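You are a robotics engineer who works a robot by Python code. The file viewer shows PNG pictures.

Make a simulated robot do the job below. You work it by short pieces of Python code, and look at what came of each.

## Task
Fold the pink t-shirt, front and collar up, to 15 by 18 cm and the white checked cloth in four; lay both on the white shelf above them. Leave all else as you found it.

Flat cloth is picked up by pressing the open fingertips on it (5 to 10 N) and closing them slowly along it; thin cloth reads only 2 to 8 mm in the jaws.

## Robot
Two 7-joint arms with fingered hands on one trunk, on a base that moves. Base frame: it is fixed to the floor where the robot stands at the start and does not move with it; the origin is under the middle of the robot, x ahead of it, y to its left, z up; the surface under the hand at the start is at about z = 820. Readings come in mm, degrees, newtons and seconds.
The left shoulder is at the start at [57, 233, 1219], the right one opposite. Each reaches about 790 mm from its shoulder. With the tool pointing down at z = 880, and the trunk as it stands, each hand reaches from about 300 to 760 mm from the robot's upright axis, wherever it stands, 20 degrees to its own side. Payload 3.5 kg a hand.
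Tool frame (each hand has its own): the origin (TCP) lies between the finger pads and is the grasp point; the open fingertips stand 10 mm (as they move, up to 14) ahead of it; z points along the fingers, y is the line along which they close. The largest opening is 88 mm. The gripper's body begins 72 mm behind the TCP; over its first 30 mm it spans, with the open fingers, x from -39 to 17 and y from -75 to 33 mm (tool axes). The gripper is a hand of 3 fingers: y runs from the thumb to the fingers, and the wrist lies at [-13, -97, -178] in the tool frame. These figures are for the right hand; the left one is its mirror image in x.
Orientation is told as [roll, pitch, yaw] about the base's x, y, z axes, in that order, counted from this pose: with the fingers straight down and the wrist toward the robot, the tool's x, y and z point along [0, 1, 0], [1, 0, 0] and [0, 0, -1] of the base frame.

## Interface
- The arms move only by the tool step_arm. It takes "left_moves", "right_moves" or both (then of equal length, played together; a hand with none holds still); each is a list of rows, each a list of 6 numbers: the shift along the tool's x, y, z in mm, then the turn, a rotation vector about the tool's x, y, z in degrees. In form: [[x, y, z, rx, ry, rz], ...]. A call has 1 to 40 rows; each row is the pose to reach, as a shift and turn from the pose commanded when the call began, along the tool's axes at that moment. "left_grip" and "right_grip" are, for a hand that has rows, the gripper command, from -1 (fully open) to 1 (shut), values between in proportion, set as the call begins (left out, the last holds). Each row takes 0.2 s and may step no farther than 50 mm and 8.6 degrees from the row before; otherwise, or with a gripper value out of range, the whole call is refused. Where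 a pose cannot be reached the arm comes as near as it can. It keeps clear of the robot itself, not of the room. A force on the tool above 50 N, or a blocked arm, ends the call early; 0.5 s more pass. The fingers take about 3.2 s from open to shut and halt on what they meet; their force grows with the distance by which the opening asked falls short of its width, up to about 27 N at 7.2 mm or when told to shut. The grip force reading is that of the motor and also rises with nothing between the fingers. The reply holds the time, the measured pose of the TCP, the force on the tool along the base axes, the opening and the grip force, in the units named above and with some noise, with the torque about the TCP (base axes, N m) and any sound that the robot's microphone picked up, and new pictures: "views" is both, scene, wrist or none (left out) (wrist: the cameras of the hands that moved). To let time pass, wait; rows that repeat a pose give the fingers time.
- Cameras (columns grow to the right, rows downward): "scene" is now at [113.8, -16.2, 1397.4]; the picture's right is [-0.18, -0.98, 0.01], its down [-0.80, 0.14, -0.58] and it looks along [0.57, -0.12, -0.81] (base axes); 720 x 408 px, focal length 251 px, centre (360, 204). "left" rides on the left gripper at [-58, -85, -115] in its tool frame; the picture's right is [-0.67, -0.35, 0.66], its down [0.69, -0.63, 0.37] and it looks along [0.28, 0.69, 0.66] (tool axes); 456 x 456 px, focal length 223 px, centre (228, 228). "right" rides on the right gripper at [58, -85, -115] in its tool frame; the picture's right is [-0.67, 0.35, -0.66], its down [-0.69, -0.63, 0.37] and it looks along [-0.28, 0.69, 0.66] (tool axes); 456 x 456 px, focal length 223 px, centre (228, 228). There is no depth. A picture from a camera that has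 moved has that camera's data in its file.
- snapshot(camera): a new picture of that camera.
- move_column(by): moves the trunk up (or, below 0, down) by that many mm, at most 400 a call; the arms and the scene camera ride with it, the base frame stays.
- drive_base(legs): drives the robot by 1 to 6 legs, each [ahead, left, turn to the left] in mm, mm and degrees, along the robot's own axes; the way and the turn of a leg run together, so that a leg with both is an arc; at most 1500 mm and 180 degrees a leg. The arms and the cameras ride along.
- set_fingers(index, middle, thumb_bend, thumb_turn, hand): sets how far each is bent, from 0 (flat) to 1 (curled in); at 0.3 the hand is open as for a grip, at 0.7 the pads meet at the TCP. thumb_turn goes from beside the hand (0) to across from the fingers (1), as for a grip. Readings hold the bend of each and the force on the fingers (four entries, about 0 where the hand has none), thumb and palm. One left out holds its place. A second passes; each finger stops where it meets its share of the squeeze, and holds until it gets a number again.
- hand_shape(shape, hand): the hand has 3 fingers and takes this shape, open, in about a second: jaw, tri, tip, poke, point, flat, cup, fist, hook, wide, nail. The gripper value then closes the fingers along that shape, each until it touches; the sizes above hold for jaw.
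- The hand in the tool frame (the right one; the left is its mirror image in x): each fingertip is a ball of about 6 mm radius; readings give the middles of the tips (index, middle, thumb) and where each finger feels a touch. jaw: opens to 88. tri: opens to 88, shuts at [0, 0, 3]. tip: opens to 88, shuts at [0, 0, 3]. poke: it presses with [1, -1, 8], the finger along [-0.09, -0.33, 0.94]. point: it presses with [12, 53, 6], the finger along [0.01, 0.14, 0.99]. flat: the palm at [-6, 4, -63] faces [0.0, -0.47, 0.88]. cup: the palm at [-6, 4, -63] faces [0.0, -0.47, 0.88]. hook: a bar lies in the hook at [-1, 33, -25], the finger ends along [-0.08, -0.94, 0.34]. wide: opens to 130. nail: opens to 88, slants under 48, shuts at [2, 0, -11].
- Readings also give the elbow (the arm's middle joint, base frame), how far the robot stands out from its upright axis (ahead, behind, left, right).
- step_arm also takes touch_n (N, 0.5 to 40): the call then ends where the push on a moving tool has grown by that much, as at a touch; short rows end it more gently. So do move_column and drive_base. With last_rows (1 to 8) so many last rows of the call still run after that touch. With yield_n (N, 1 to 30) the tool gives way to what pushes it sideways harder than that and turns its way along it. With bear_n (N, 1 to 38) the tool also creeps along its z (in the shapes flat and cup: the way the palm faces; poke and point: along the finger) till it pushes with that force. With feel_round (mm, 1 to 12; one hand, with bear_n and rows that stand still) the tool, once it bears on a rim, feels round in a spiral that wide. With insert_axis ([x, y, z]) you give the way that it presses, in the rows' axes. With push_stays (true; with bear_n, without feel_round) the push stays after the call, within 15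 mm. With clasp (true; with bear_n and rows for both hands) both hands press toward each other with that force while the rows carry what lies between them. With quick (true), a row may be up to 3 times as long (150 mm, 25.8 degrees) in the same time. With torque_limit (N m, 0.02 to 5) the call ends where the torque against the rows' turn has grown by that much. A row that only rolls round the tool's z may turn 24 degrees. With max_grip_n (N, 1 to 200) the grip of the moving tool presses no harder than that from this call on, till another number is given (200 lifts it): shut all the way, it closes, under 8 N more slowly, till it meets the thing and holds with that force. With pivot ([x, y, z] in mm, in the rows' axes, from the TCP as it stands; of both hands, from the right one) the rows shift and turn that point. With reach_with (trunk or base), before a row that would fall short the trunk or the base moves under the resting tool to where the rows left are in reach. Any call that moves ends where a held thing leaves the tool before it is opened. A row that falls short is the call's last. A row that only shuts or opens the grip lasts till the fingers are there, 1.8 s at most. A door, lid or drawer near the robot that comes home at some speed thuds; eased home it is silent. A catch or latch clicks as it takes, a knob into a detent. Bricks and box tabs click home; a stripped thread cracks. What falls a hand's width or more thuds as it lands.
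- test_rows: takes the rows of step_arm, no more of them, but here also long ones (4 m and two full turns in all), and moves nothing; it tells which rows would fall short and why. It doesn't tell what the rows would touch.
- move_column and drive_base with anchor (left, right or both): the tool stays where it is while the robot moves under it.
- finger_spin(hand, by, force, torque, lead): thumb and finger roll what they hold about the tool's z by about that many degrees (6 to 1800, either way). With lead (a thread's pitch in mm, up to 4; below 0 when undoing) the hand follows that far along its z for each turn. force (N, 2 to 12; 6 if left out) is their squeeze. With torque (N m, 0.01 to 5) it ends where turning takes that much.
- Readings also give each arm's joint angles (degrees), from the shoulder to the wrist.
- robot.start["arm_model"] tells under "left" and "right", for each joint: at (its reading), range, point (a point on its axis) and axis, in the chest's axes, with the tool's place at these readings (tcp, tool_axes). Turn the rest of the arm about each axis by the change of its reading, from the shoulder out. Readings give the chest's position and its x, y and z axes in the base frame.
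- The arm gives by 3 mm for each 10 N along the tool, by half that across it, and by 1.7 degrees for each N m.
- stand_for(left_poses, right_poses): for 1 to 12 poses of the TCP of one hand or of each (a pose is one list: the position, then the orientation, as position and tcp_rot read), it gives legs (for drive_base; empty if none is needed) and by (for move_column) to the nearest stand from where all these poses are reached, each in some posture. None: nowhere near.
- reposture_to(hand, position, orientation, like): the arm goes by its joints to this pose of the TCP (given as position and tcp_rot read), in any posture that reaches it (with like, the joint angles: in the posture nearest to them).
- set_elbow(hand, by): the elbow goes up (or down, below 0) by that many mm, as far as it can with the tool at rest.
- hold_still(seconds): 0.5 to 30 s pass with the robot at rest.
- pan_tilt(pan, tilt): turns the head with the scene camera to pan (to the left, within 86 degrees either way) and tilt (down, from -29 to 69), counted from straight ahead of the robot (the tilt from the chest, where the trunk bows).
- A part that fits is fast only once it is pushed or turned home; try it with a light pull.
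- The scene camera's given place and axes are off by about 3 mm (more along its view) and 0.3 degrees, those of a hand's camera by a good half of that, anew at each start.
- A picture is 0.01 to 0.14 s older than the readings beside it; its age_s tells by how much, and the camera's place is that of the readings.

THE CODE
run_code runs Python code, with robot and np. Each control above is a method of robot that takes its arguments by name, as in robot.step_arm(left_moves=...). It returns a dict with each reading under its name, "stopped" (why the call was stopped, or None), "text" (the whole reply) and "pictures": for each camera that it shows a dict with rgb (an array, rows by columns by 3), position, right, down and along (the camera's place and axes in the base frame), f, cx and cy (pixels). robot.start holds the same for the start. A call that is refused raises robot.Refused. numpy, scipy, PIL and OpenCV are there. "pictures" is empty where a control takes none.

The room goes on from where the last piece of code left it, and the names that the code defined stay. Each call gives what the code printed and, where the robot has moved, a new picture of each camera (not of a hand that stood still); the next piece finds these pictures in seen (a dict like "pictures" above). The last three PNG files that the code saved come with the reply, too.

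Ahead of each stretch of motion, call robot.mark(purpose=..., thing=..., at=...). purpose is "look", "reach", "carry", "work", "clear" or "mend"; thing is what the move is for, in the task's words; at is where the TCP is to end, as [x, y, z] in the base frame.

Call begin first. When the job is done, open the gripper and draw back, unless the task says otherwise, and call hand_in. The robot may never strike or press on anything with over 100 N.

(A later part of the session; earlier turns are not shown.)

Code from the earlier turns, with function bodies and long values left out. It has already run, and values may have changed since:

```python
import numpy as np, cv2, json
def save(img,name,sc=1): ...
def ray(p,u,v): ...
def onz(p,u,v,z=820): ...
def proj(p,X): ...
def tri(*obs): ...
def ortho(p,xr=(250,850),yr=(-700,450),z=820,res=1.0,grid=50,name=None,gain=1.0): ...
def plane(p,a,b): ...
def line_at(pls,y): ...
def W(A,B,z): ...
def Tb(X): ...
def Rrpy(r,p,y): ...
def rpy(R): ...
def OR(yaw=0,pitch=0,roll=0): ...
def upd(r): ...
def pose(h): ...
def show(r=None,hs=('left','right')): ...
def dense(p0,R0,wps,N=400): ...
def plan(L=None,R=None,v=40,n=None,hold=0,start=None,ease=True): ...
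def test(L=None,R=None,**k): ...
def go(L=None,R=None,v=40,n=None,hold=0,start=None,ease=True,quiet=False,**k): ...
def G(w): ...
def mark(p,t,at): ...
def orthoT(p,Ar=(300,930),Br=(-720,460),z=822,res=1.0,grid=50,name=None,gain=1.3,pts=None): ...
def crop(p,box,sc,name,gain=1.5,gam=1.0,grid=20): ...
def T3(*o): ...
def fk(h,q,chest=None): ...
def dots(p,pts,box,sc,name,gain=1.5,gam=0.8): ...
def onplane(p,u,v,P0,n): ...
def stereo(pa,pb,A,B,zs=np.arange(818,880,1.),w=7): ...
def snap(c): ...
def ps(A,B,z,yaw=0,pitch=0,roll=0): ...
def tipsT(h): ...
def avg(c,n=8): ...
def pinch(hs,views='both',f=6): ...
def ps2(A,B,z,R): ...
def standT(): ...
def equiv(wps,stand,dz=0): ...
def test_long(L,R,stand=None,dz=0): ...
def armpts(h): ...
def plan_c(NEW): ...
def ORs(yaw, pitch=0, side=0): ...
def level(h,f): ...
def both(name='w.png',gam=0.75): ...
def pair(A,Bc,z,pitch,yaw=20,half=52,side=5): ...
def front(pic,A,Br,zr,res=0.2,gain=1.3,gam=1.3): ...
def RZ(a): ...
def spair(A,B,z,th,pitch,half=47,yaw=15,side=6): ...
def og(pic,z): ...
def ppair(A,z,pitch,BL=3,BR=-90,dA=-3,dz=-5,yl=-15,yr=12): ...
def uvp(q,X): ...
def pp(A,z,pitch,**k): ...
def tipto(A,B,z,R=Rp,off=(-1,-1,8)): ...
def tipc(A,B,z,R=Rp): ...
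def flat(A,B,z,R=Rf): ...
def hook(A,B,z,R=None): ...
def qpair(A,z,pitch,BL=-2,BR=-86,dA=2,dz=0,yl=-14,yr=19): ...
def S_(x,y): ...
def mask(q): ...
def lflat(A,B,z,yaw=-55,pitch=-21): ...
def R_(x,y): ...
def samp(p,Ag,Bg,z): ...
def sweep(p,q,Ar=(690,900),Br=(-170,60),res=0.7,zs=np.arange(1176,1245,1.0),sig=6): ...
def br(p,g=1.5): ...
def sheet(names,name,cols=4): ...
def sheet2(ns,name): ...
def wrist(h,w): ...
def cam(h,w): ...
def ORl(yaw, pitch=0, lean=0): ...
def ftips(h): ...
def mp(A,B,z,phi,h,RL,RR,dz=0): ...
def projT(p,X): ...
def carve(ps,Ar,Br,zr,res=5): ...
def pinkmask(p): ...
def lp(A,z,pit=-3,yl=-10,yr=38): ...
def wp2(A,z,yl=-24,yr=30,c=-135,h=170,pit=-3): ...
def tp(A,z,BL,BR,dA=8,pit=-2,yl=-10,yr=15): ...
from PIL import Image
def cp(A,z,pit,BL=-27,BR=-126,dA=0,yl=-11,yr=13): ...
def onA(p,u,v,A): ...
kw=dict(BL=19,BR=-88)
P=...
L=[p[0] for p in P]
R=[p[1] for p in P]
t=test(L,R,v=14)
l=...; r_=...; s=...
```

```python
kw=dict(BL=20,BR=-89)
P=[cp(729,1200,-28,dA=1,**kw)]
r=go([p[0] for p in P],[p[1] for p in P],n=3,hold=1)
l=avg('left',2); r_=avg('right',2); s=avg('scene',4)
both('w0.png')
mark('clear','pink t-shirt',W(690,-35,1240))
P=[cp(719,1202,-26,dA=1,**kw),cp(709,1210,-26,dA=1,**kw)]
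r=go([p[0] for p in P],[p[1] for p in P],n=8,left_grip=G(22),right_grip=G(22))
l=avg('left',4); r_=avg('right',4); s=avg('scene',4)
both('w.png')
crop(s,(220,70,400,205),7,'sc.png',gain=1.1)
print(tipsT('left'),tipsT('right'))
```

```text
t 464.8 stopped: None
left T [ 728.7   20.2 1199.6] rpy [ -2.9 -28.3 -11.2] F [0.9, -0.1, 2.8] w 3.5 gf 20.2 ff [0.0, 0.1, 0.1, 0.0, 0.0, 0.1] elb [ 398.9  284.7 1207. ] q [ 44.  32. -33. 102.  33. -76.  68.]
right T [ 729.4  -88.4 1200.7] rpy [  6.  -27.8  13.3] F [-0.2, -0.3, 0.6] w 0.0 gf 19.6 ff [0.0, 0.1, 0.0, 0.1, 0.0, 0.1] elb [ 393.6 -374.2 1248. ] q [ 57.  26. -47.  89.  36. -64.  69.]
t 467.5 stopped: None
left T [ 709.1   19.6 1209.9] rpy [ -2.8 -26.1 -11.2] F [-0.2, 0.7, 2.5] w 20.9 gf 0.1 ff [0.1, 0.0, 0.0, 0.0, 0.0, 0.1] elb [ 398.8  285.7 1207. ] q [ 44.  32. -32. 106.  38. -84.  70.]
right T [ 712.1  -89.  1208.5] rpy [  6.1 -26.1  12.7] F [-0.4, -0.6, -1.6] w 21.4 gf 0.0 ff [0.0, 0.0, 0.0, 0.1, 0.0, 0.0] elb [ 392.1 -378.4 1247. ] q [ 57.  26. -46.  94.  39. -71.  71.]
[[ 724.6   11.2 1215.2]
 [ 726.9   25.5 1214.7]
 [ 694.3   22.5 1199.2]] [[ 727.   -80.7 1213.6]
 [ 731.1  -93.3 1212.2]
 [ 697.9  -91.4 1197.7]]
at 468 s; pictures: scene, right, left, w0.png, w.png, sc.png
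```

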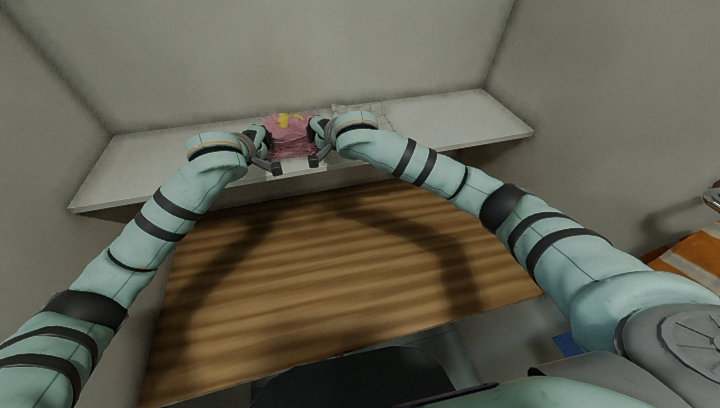

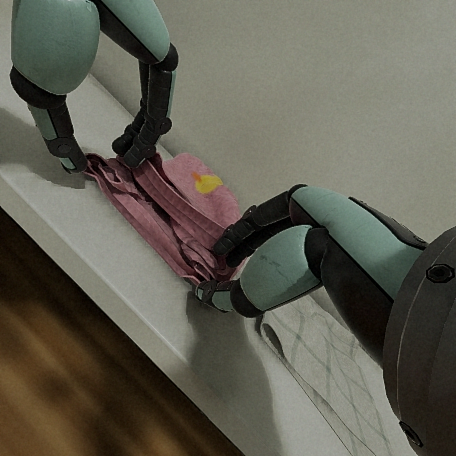

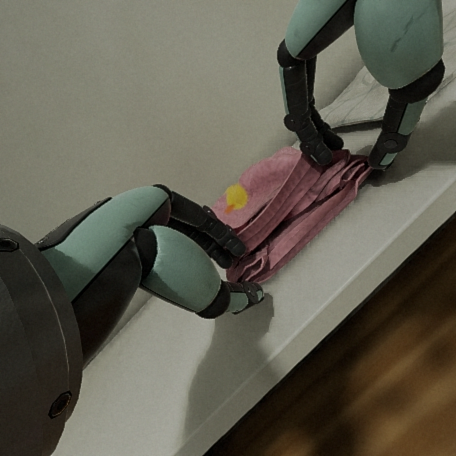

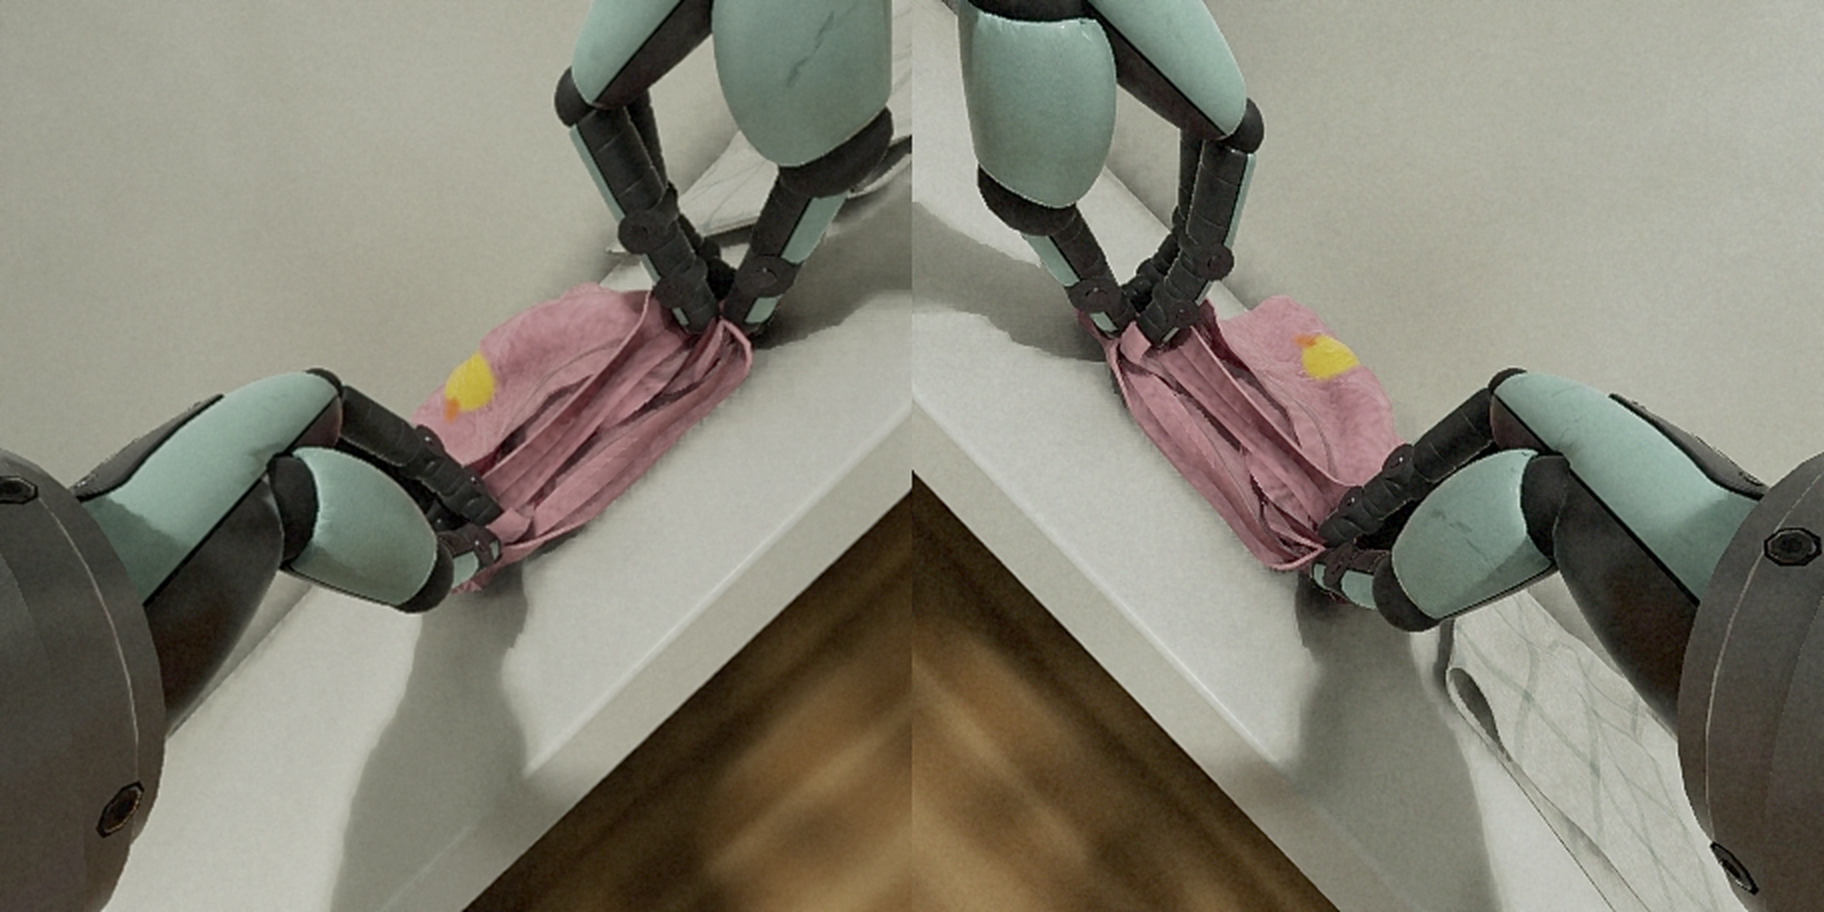

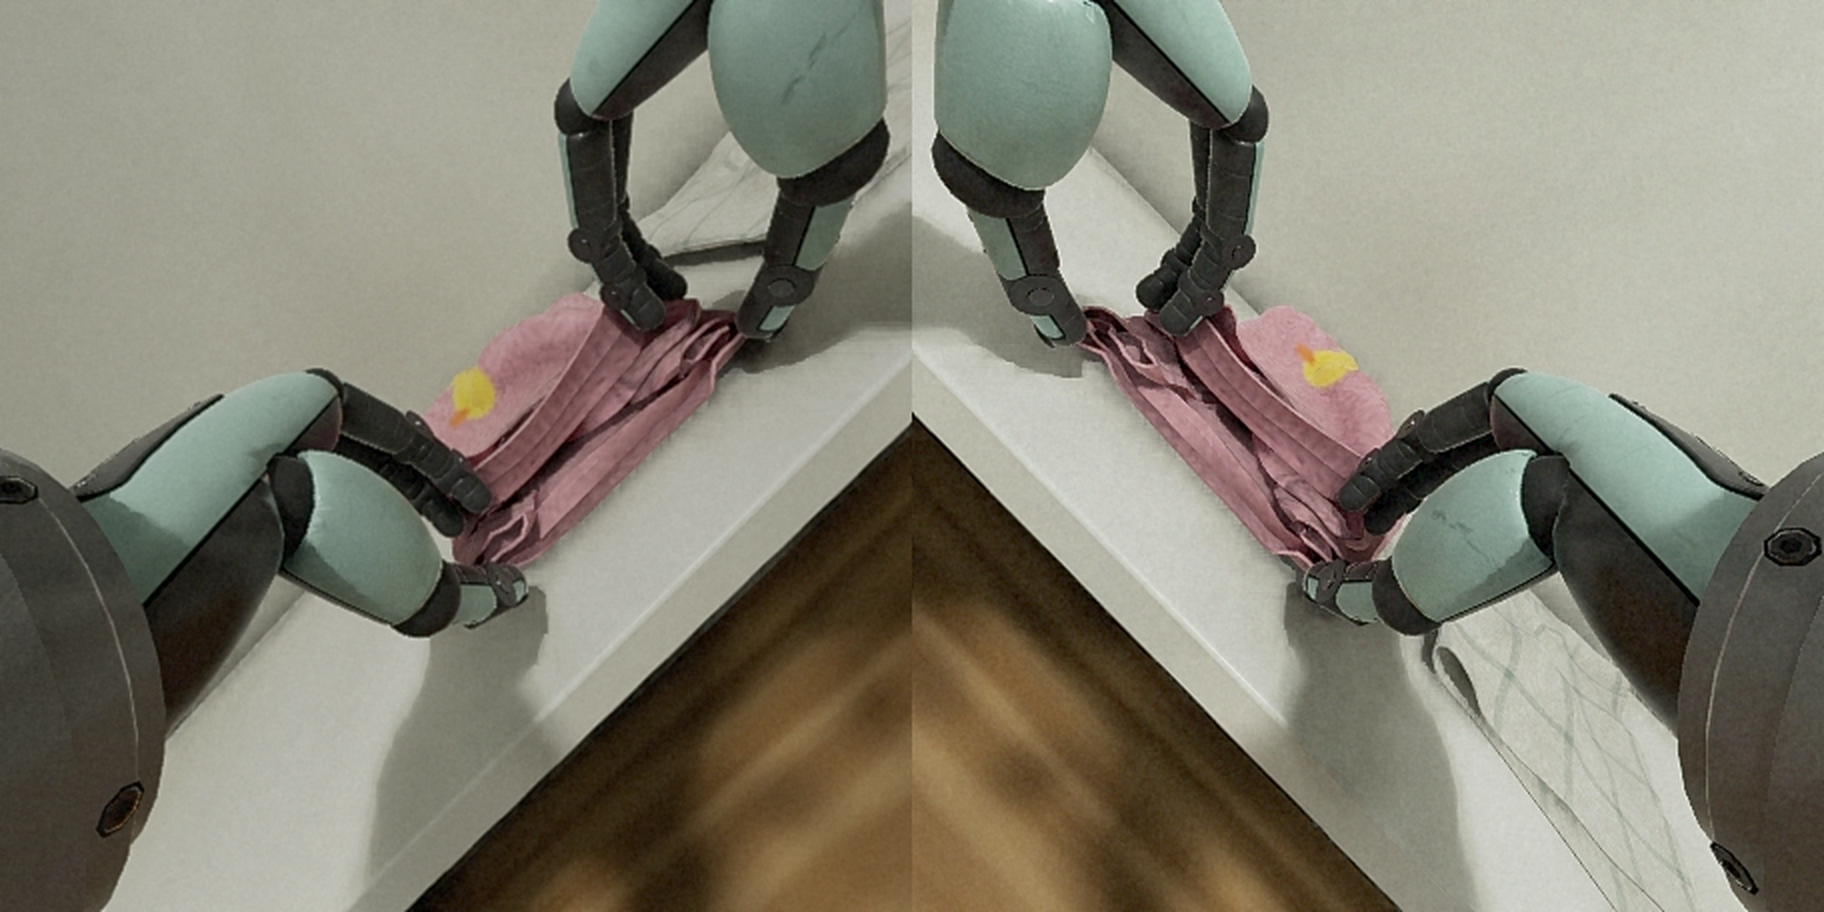

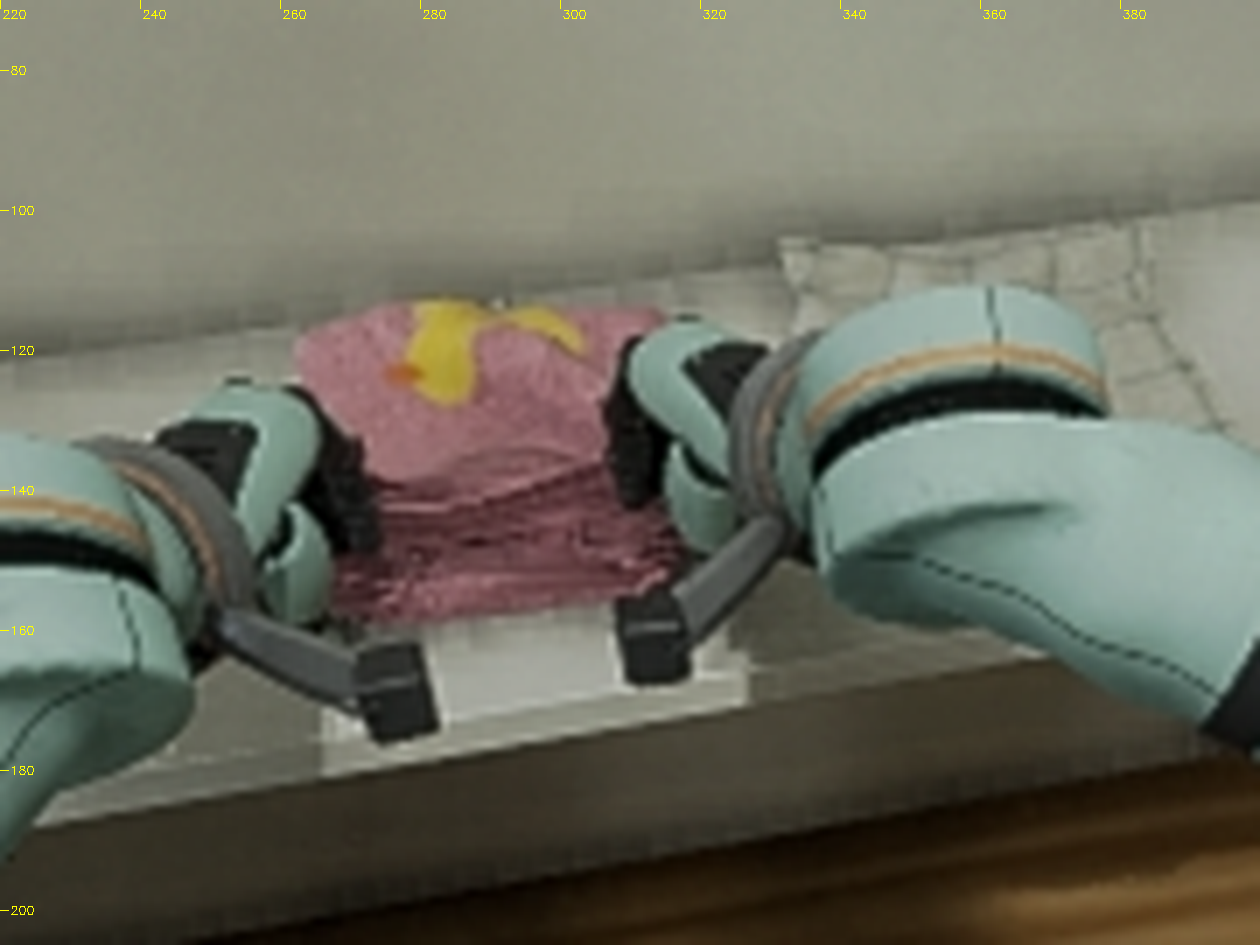

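```python
P=[cp(690,1216,-26,dA=1,BL=21,BR=-90),cp(676,1250,-26,dA=1,BL=28,BR=-97)]
r=go([p[0] for p in P],[p[1] for p in P],n=7)
l=avg('left',4); r_=avg('right',4); s=avg('scene',4)
both('w.png')
crop(s,(220,70,400,205),7,'sc.png',gain=1.1)
```

```text
t 472.7 stopped: None
left T [ 676.6   28.3 1250.2] rpy [ -3.2 -25.5 -10.6] F [0.0, 1.1, 1.7] w 20.9 gf 0.0 ff [0.0, 0.0, 0.1, 0.0, 0.0, 0.0] elb [ 401.  293. 1215.] q [ 44.  33. -28. 115.  46. -97.  75.]
right T [ 677.1  -97.1 1249.9] rpy [  6.2 -26.1  13.2] F [-1.3, -0.3, -1.6] w 21.4 gf 0.1 ff [0.1, 0.0, 0.0, 0.0, 0.1, 0.0] elb [ 389.  -394.9 1255. ] q [ 57.  30. -42. 105.  46. -82.  75.]
at 473 s; pictures: scene, right, left, w.png, sc.png
```

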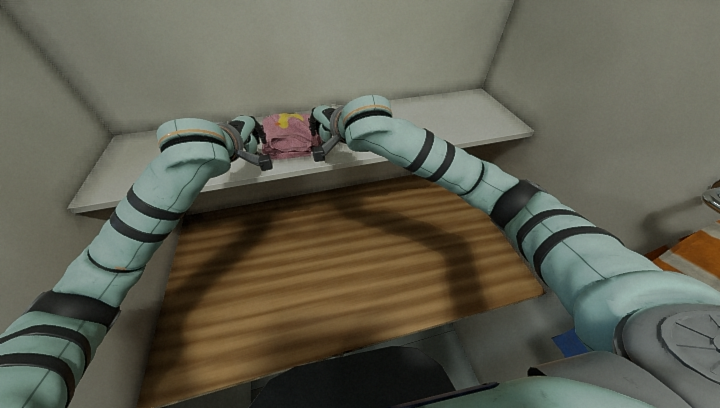

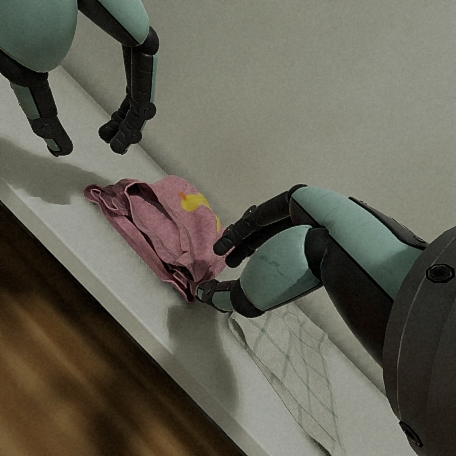

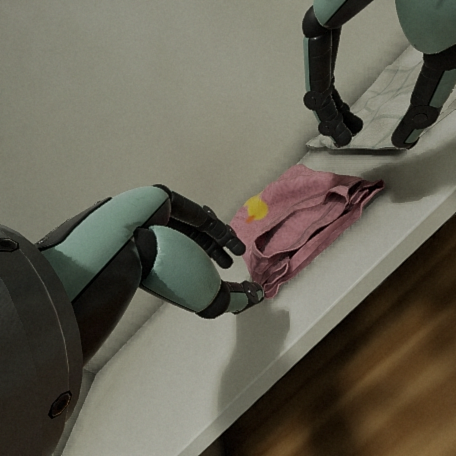

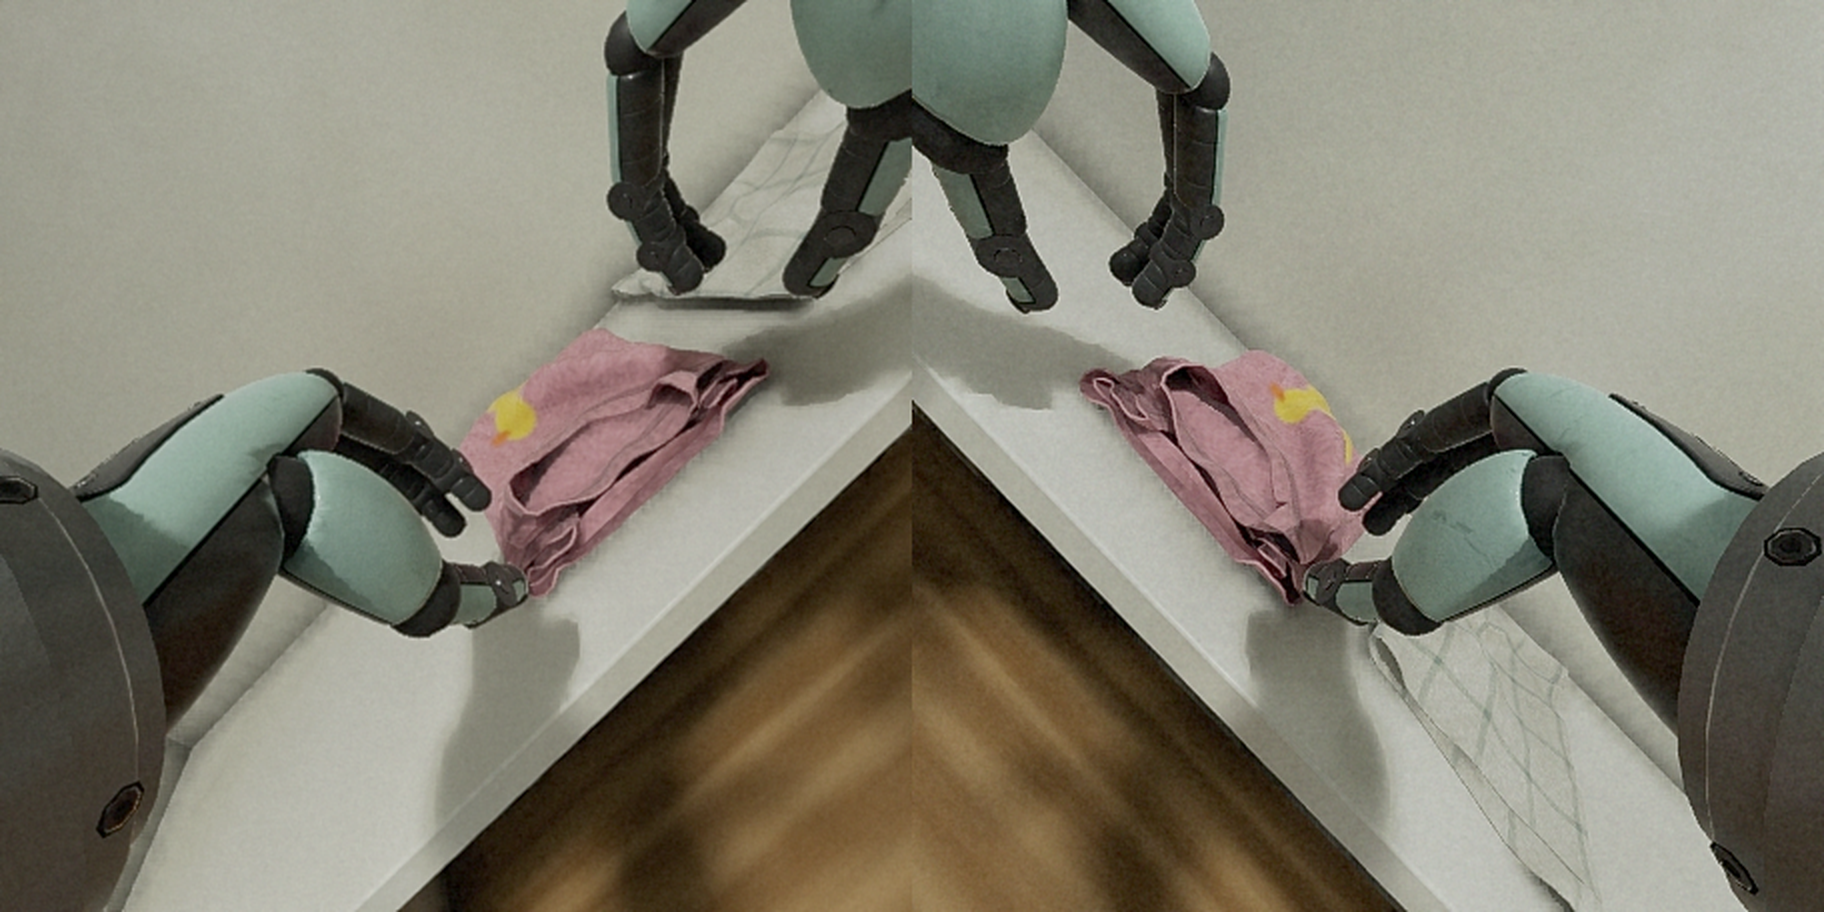

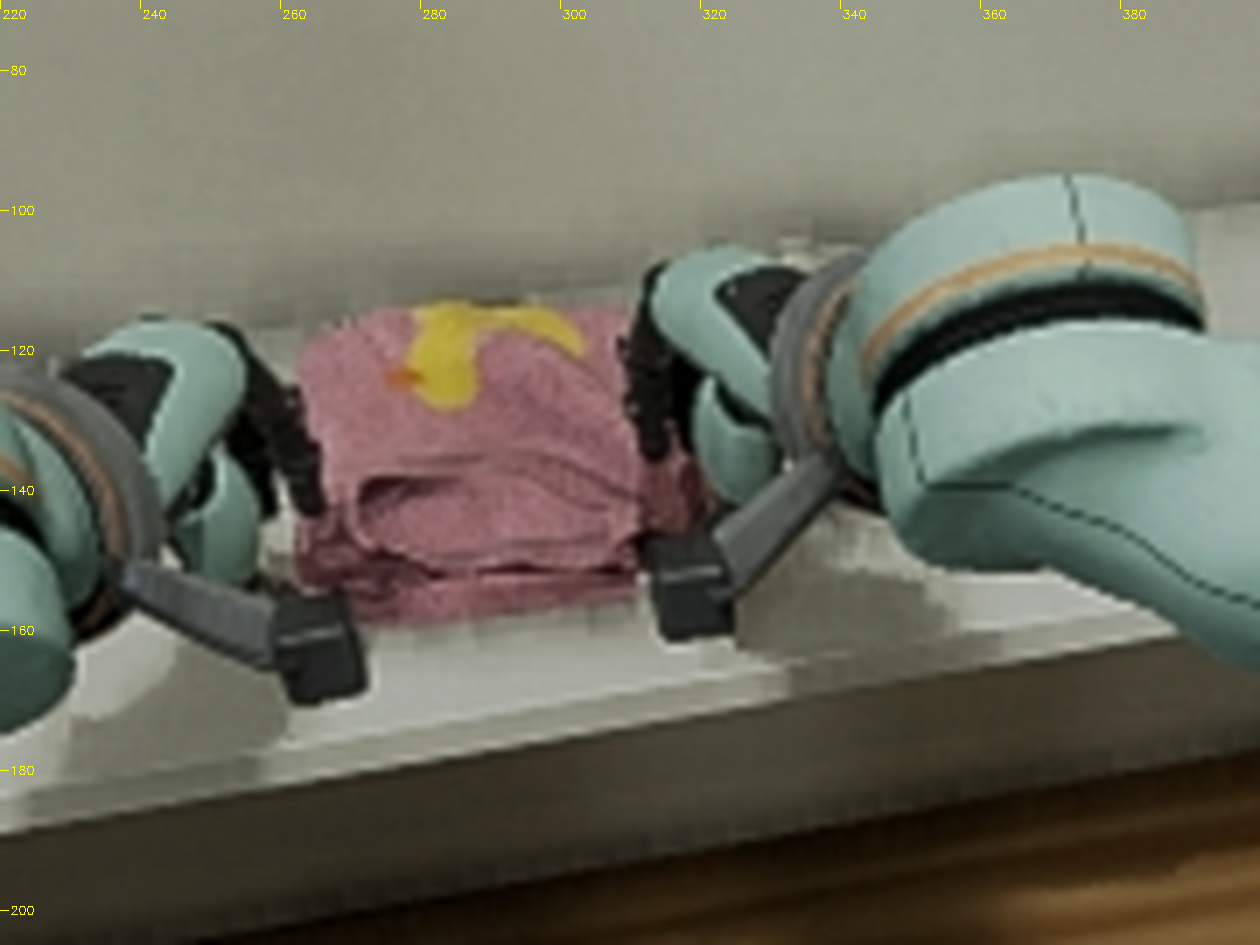

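```python
l=avg('left',8); r_=avg('right',8); s=avg('scene',8)
crop(l,(215,150,400,310),6,'a.png',gain=1.8,gam=0.9)
crop(r_,(70,160,245,315),6,'b.png',gain=1.5,gam=0.9)
out=sweep(l,r_,(690,910),(-140,70))
print([type(o) for o in out],[getattr(o,'shape',None) for o in out])
```

```text
[<class 'numpy.ndarray'>, <class 'numpy.ndarray'>, <class 'numpy.ndarray'>, <class 'numpy.ndarray'>, <class 'numpy.ndarray'>] [(315, 300), (315, 300), (315, 300), (315, 300), (315, 300, 3)]
at 473 s; pictures: a.png, b.png
```

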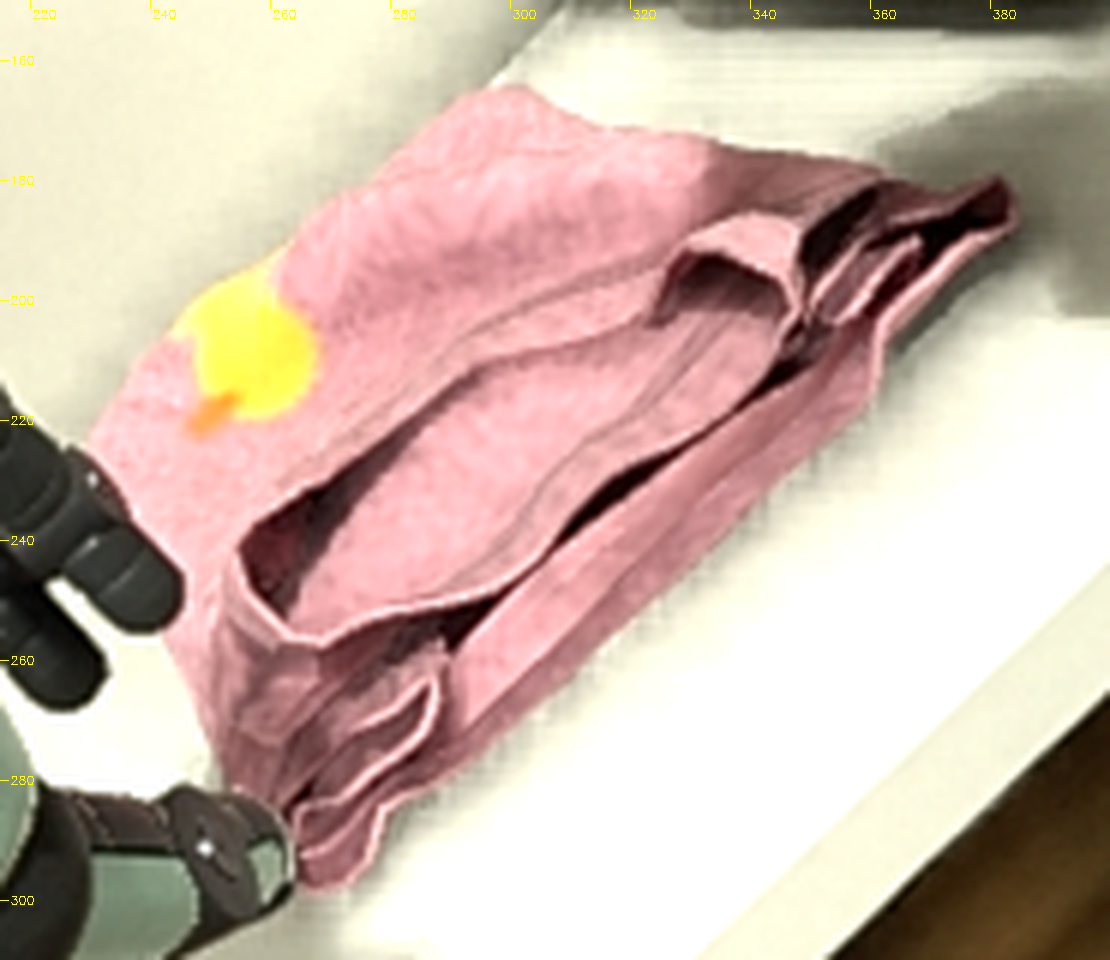

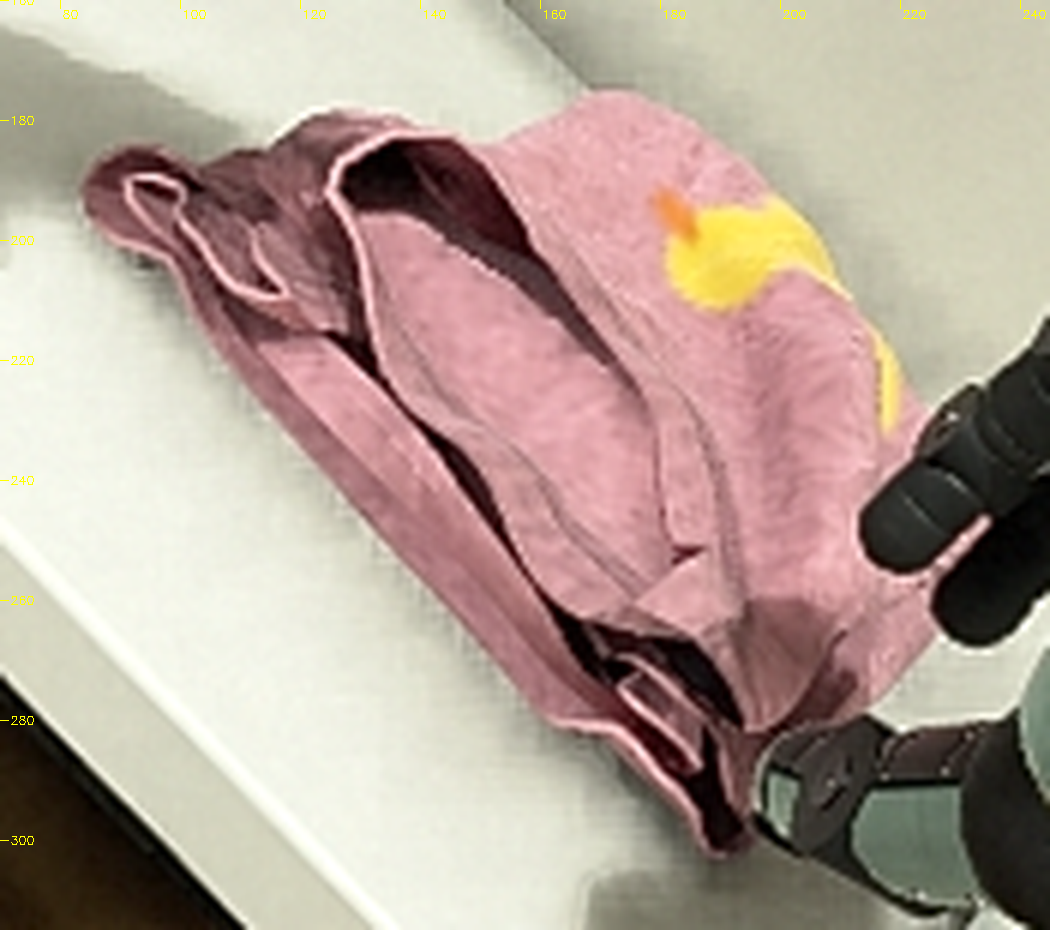

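```python
print('hem L corner',T3((l,267,298),(r_,84,192)))
print('hem R corner',T3((l,384,184),(r_,189,302)))
print('hem mid kink',T3((l,361,215),(r_,162,280)))
print('beak tip',T3((l,246,222),(r_,179,192),(s,275.5,123.5)))
print('collar L',T3((l,265,257),(r_,125,191)))
print('collar R',T3((l,348,200),(r_,176,263)))
print('collar top R',T3((l,330,191),(r_,188,251)))
print('far R',T3((l,301,164),(s,314.5,114)))
print('far L',T3((r_,171,175),(s,263,119)))
for o in out[:4]: print(np.nanmin(o),np.nanmax(o))
import cv2
zm=out[0]; 
def showsweep(out,name='c.png'):
    zs=[o for o in out[:4] if 1170<np.nanmin(o)<1250][0]
    rgb=out[4]; m=(rgb[...,0]>rgb[...,1]*1.15)|(rgb[...,2]<rgb[...,0]*0.5)
    c=cv2.applyColorMap(np.clip((zs-1180)/50*255,0,255).astype(np.uint8),cv2.COLORMAP_JET)[...,::-1].copy(); c[~m]=c[~m]//4
    im=np.hstack([np.clip(rgb*1.5,0,255).astype(np.uint8),c]); im=cv2.resize(im,None,fx=3,fy=3,interpolation=cv2.INTER_CUBIC)
    Image.fromarray(im).save(name); return zs,m
zs,m=showsweep(out)
print(np.round(zs[::20,::20]-1180).astype(int))
```

```text
hem L corner (array([ 721. ,   39.8, 1183.6]), [0.2, 0.2])
hem R corner (array([ 709.2, -104.8, 1189.8]), [0.1, 0.1])
hem mid kink (array([ 709.9,  -73.5, 1184.3]), [0.8, 0.8])
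beak tip (array([ 829. ,   -0.2, 1213.2]), [0.5, 1.4, 1.9])
collar L (array([ 729. ,   12.2, 1211.6]), [0.0, 0.0])
collar R (array([ 708.1,  -71.9, 1207.2]), [2.0, 2.0])
collar top R (array([ 723.2,  -71.2, 1216.1]), [1.4, 1.4])
far R (array([ 849.4, -110.9, 1210.2]), [5.0, 5.0])
far L (array([ 852. ,   30.8, 1216.2]), [3.0, 3.0])
690.1999999999857 910.0
-139.30000000000086 70.0
1176.0 1244.0
0.12250436 0.93985677
[[49 38 20 -3 22 20 13 36  6 10 15 39 43 48 10]
 [ 5  6 32 36 24 41  7 19  6 26 34 63  6  5 17]
 [43  4 59 57  9 -4 64 19  1 38 36  6 45 -4 12]
 [49 49 52 45 42 56 29 40 40 58 -2 63 19 26  6]
 [31 25  0 39 31 53 44 56 57 55 56 58 13 60  3]
 [60  2 57 29 45 42 44 27 32 25 52 53 12 12 15]
 [18  4 45 30 46 32 32 44  2 25 53 27 10 13 -4]
 [24 45 64 60 47 23 25  7 45 44 54  8 35  9 43]
 [58 51 17 17 11 -4 15 12 53 36 51 34 28 10 19]
 [35  3 16 48 47 27 22 19 18 28 18 34 24 21 21]
 [51 36 64 36 37 30 30 60 22 23 21 32  3 31 55]
 [ 9 39 27 37 41 26 21 22 53 18 22 33  5 30  8]
 [58 32 22 -4 45 31 34 -2 -3 -4 62 31 46 32 18]
 [ 6 60 56 46 49 24 39 40 11 45 61 29 61 49 60]
 [38 34 -3 -4 -4 10 58 45 48 41 34 59 -4 51 36]
 [19 37 -4 -3  6  6 51 38  0  0 -3  3 -4 41 55]]
at 473 s; pictures: c.png
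```

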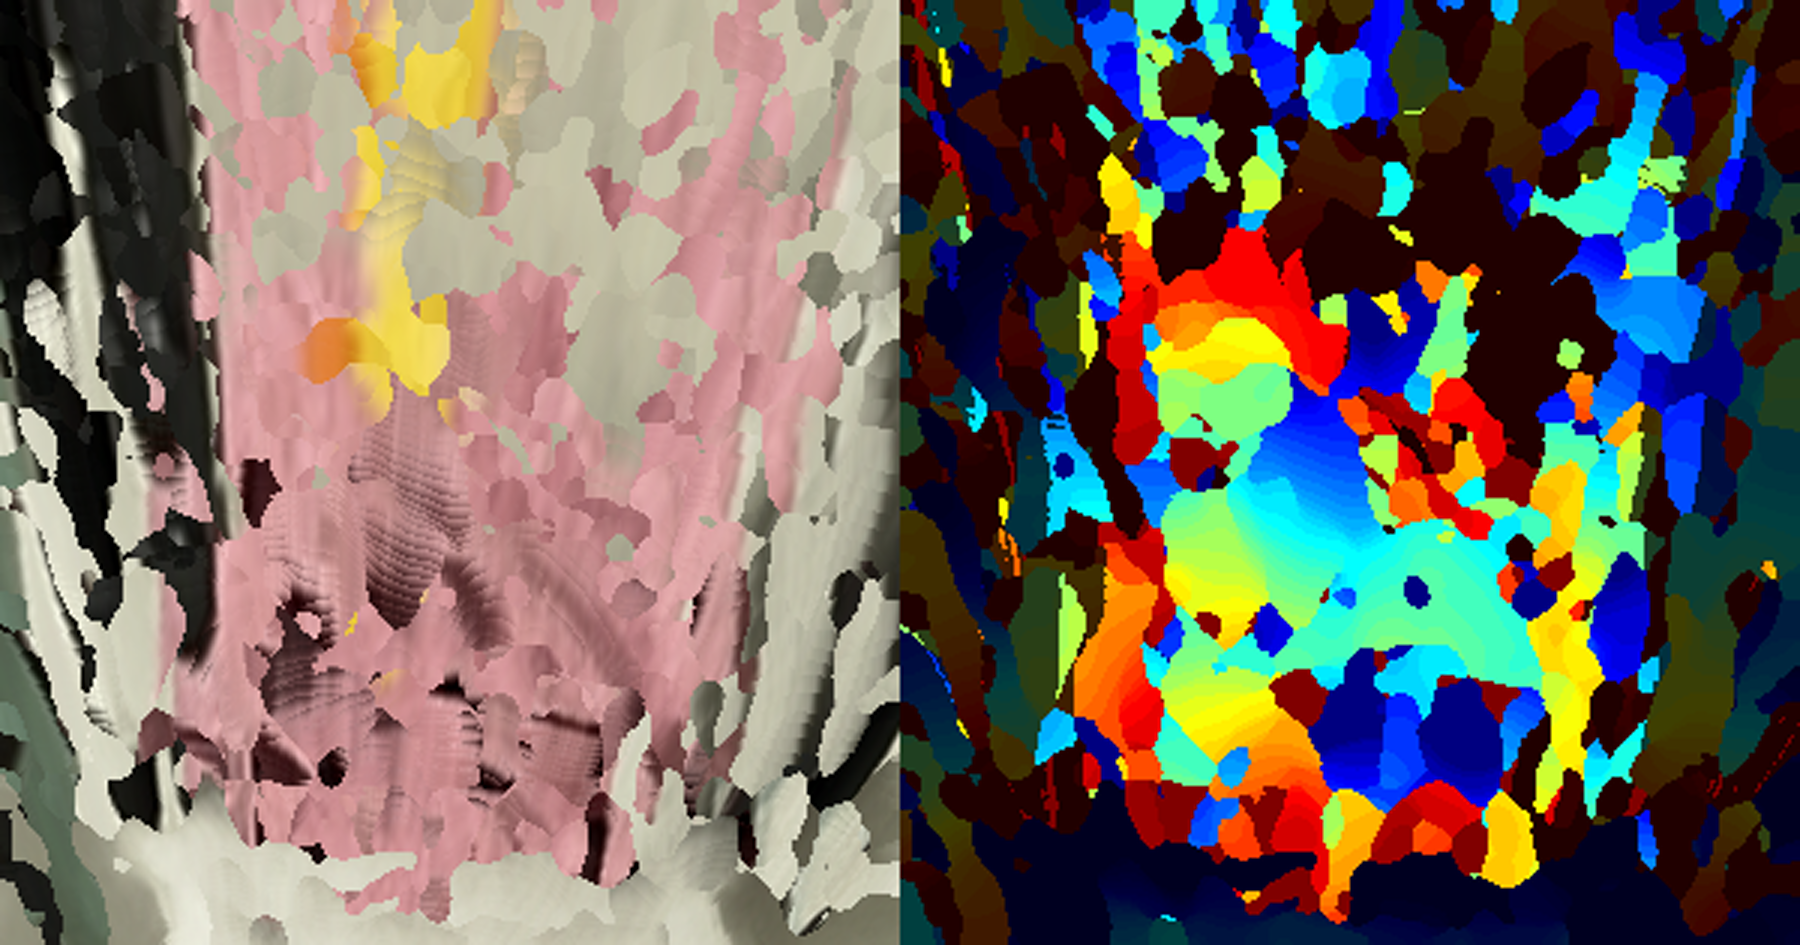

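```python
for A,z,pit in ((850,1380,-25),(850,1380,-30),(835,1380,-28)):
    L=[(W(740,55,1335),ORl(-11,pit,3)),(W(A,75,z),ORl(-11,pit,3))]
    t=test(L,None,v=35)
    if 'every row' in t['text']: break
print(A,z,pit)
mark('look','pink t-shirt',W(A,75,z))
l0=l
r=go(L,None,v=35)
l=avg('left',8); s=avg('scene',8); r_=avg('right',8)
print(Tb(l['position']))
a=orthoT(l,(660,940),(-180,100),z=1198,res=0.3,grid=20,gain=1.4,name='c.png')
crop(l,(200,180,456,456),4,'a.png',gain=1.5,gam=0.9)
```

```text
every row is in reach
left fingertips at the last pose, as now bent (base frame): [[866.0, -33.0, 1386.0], [871.0, -20.0, 1385.0], [837.0, -19.0, 1371.0]]
850 1380 -25
t 474.8 stopped: None
left T [ 849.6   74.5 1381.4] rpy [ -3.  -25.2 -10.9] F [-1.0, 1.3, 1.9] w 20.9 gf 0.1 ff [0.1, 0.1, 0.1, 0.0, 0.0, 0.0] elb [ 469.6  239.6 1355. ] q [ 74.  32. -22.  63.  57. -76.  42.]
[ 714.2   47.2 1451.6]
at 475 s; pictures: scene, left, c.png, a.png
```

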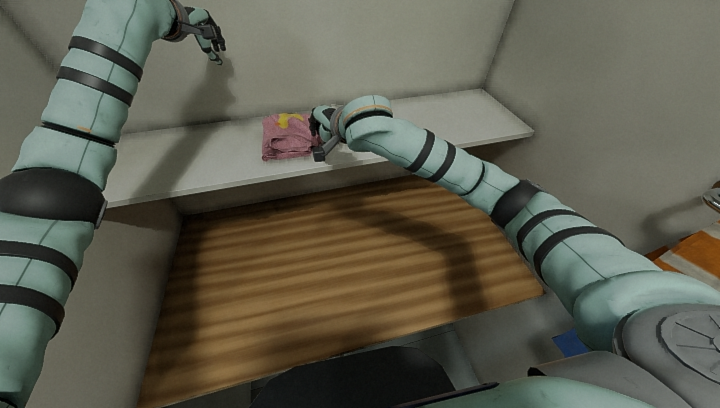

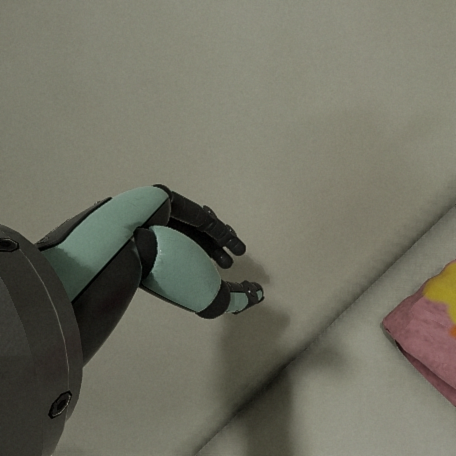

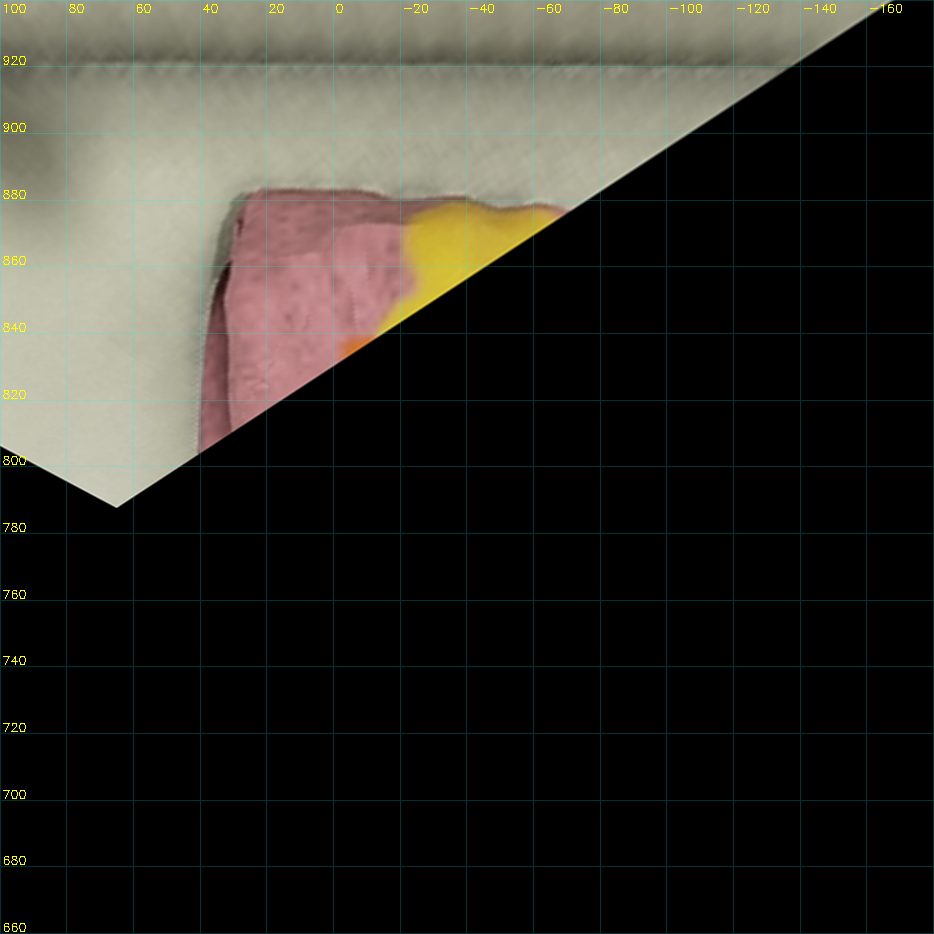

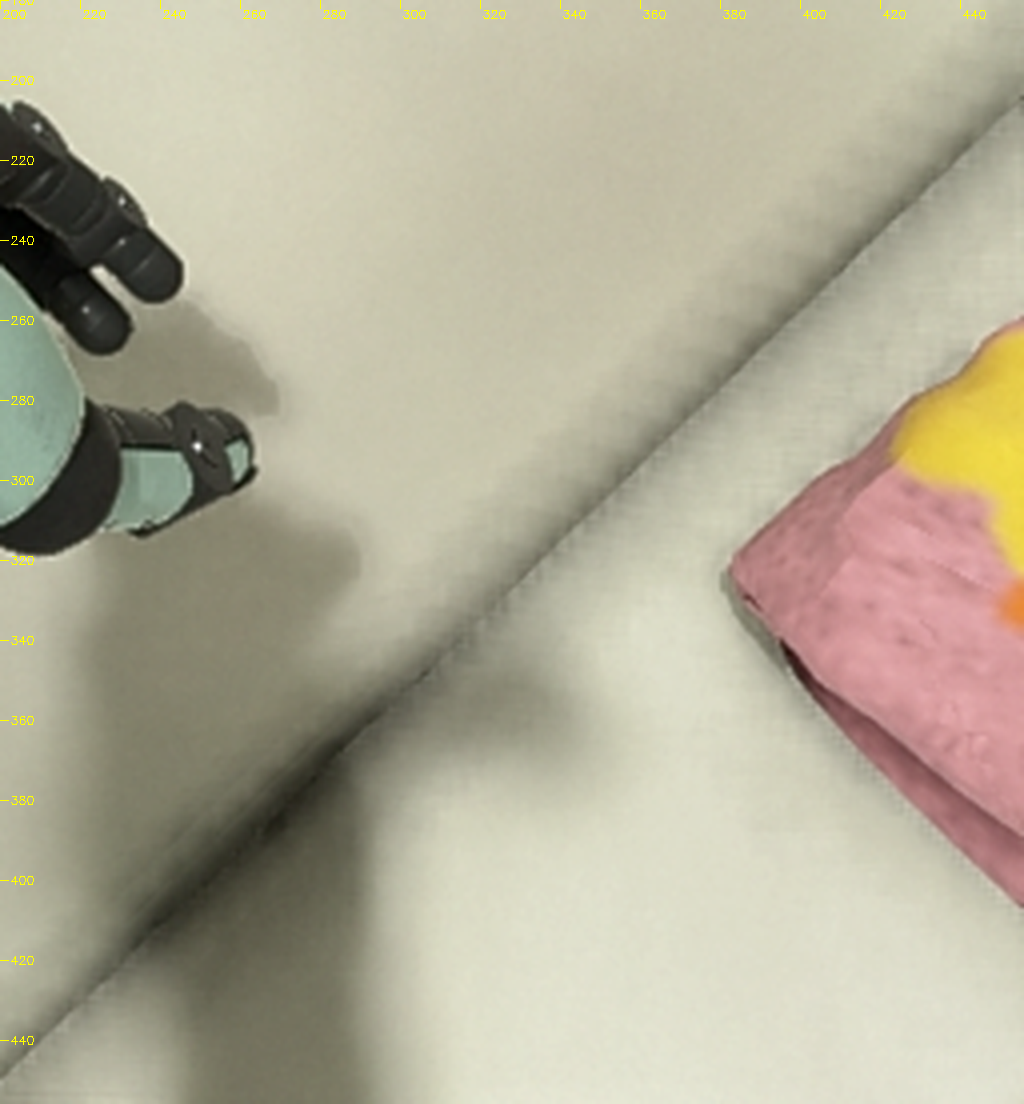

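```python
crop(s,(252,105,332,170),16,'sc.png',gain=1.2)
def pj(p,X):
    d=np.array(X)-np.array(p['position']); z=d@np.array(p['along'])
    return np.array([p['cx']+p['f']*(d@np.array(p['right']))/z,p['cy']+p['f']*(d@np.array(p['down']))/z])
def curve3(p,P,q,Q):
    # for each point of P in p, intersect its epipolar line with polyline Q in q
    out=[]
    Q=np.array(Q,float); Qd=np.vstack([np.linspace(Q[i],Q[i+1],30) for i in range(len(Q)-1)])
    for u,v in P:
        best=None
        for x,y in Qd:
            X,e=T3((p,u,v),(q,x,y))
            if 1176<X[2]<1245 and (best is None or e[0]<best[1]): best=(X,e[0],(round(x),round(y)))
        out.append(best)
    return out
Pl=[(255,243),(260,251),(265,257),(277,253),(290,250),(300,248),(308,239),(318,229),(330,223),(340,215),(348,203)]
Qr=[(136,183),(128,186),(125,191),(130,201),(132,212),(135,224),(143,234),(152,246),(158,257),(166,263),(176,263)]
for p_,b in zip(Pl,curve3(l0,Pl,r_,Qr)): print(p_,b)
a=orthoT(s,(660,940),(-180,100),z=1200,res=0.3,grid=20,gain=1.2,name='c.png')
```

```text
(255, 243) (array([ 730.9,    8.9, 1226.8]), 1.5, (136, 183))
(260, 251) (array([ 728.1,   11.1, 1220.4]), 0.0, (130, 185))
(265, 257) (array([ 729.9,   12.3, 1211.2]), 0.0, (125, 191))
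(277, 253) (array([ 734.2,    1.6, 1202.2]), 0.0, (131, 205))
(290, 250) (array([ 732.6,   -9.3, 1195. ]), 0.0, (134, 218))
(300, 248) (array([ 746.2,  -18.9, 1180.2]), 0.8, (141, 231))
(308, 239) (array([ 736. ,  -29.9, 1186.9]), 0.0, (145, 237))
(318, 229) (array([ 710. ,  -37.9, 1204.6]), 0.0, (146, 238))
(330, 223) (array([ 723.6,  -53. , 1190.6]), 0.0, (157, 255))
(340, 215) (array([ 703.9,  -57.6, 1203.6]), 0.4, (158, 257))
(348, 203) (array([ 678. ,  -57.9, 1223.9]), 0.0, (155, 252))
at 475 s; pictures: sc.png, c.png
```

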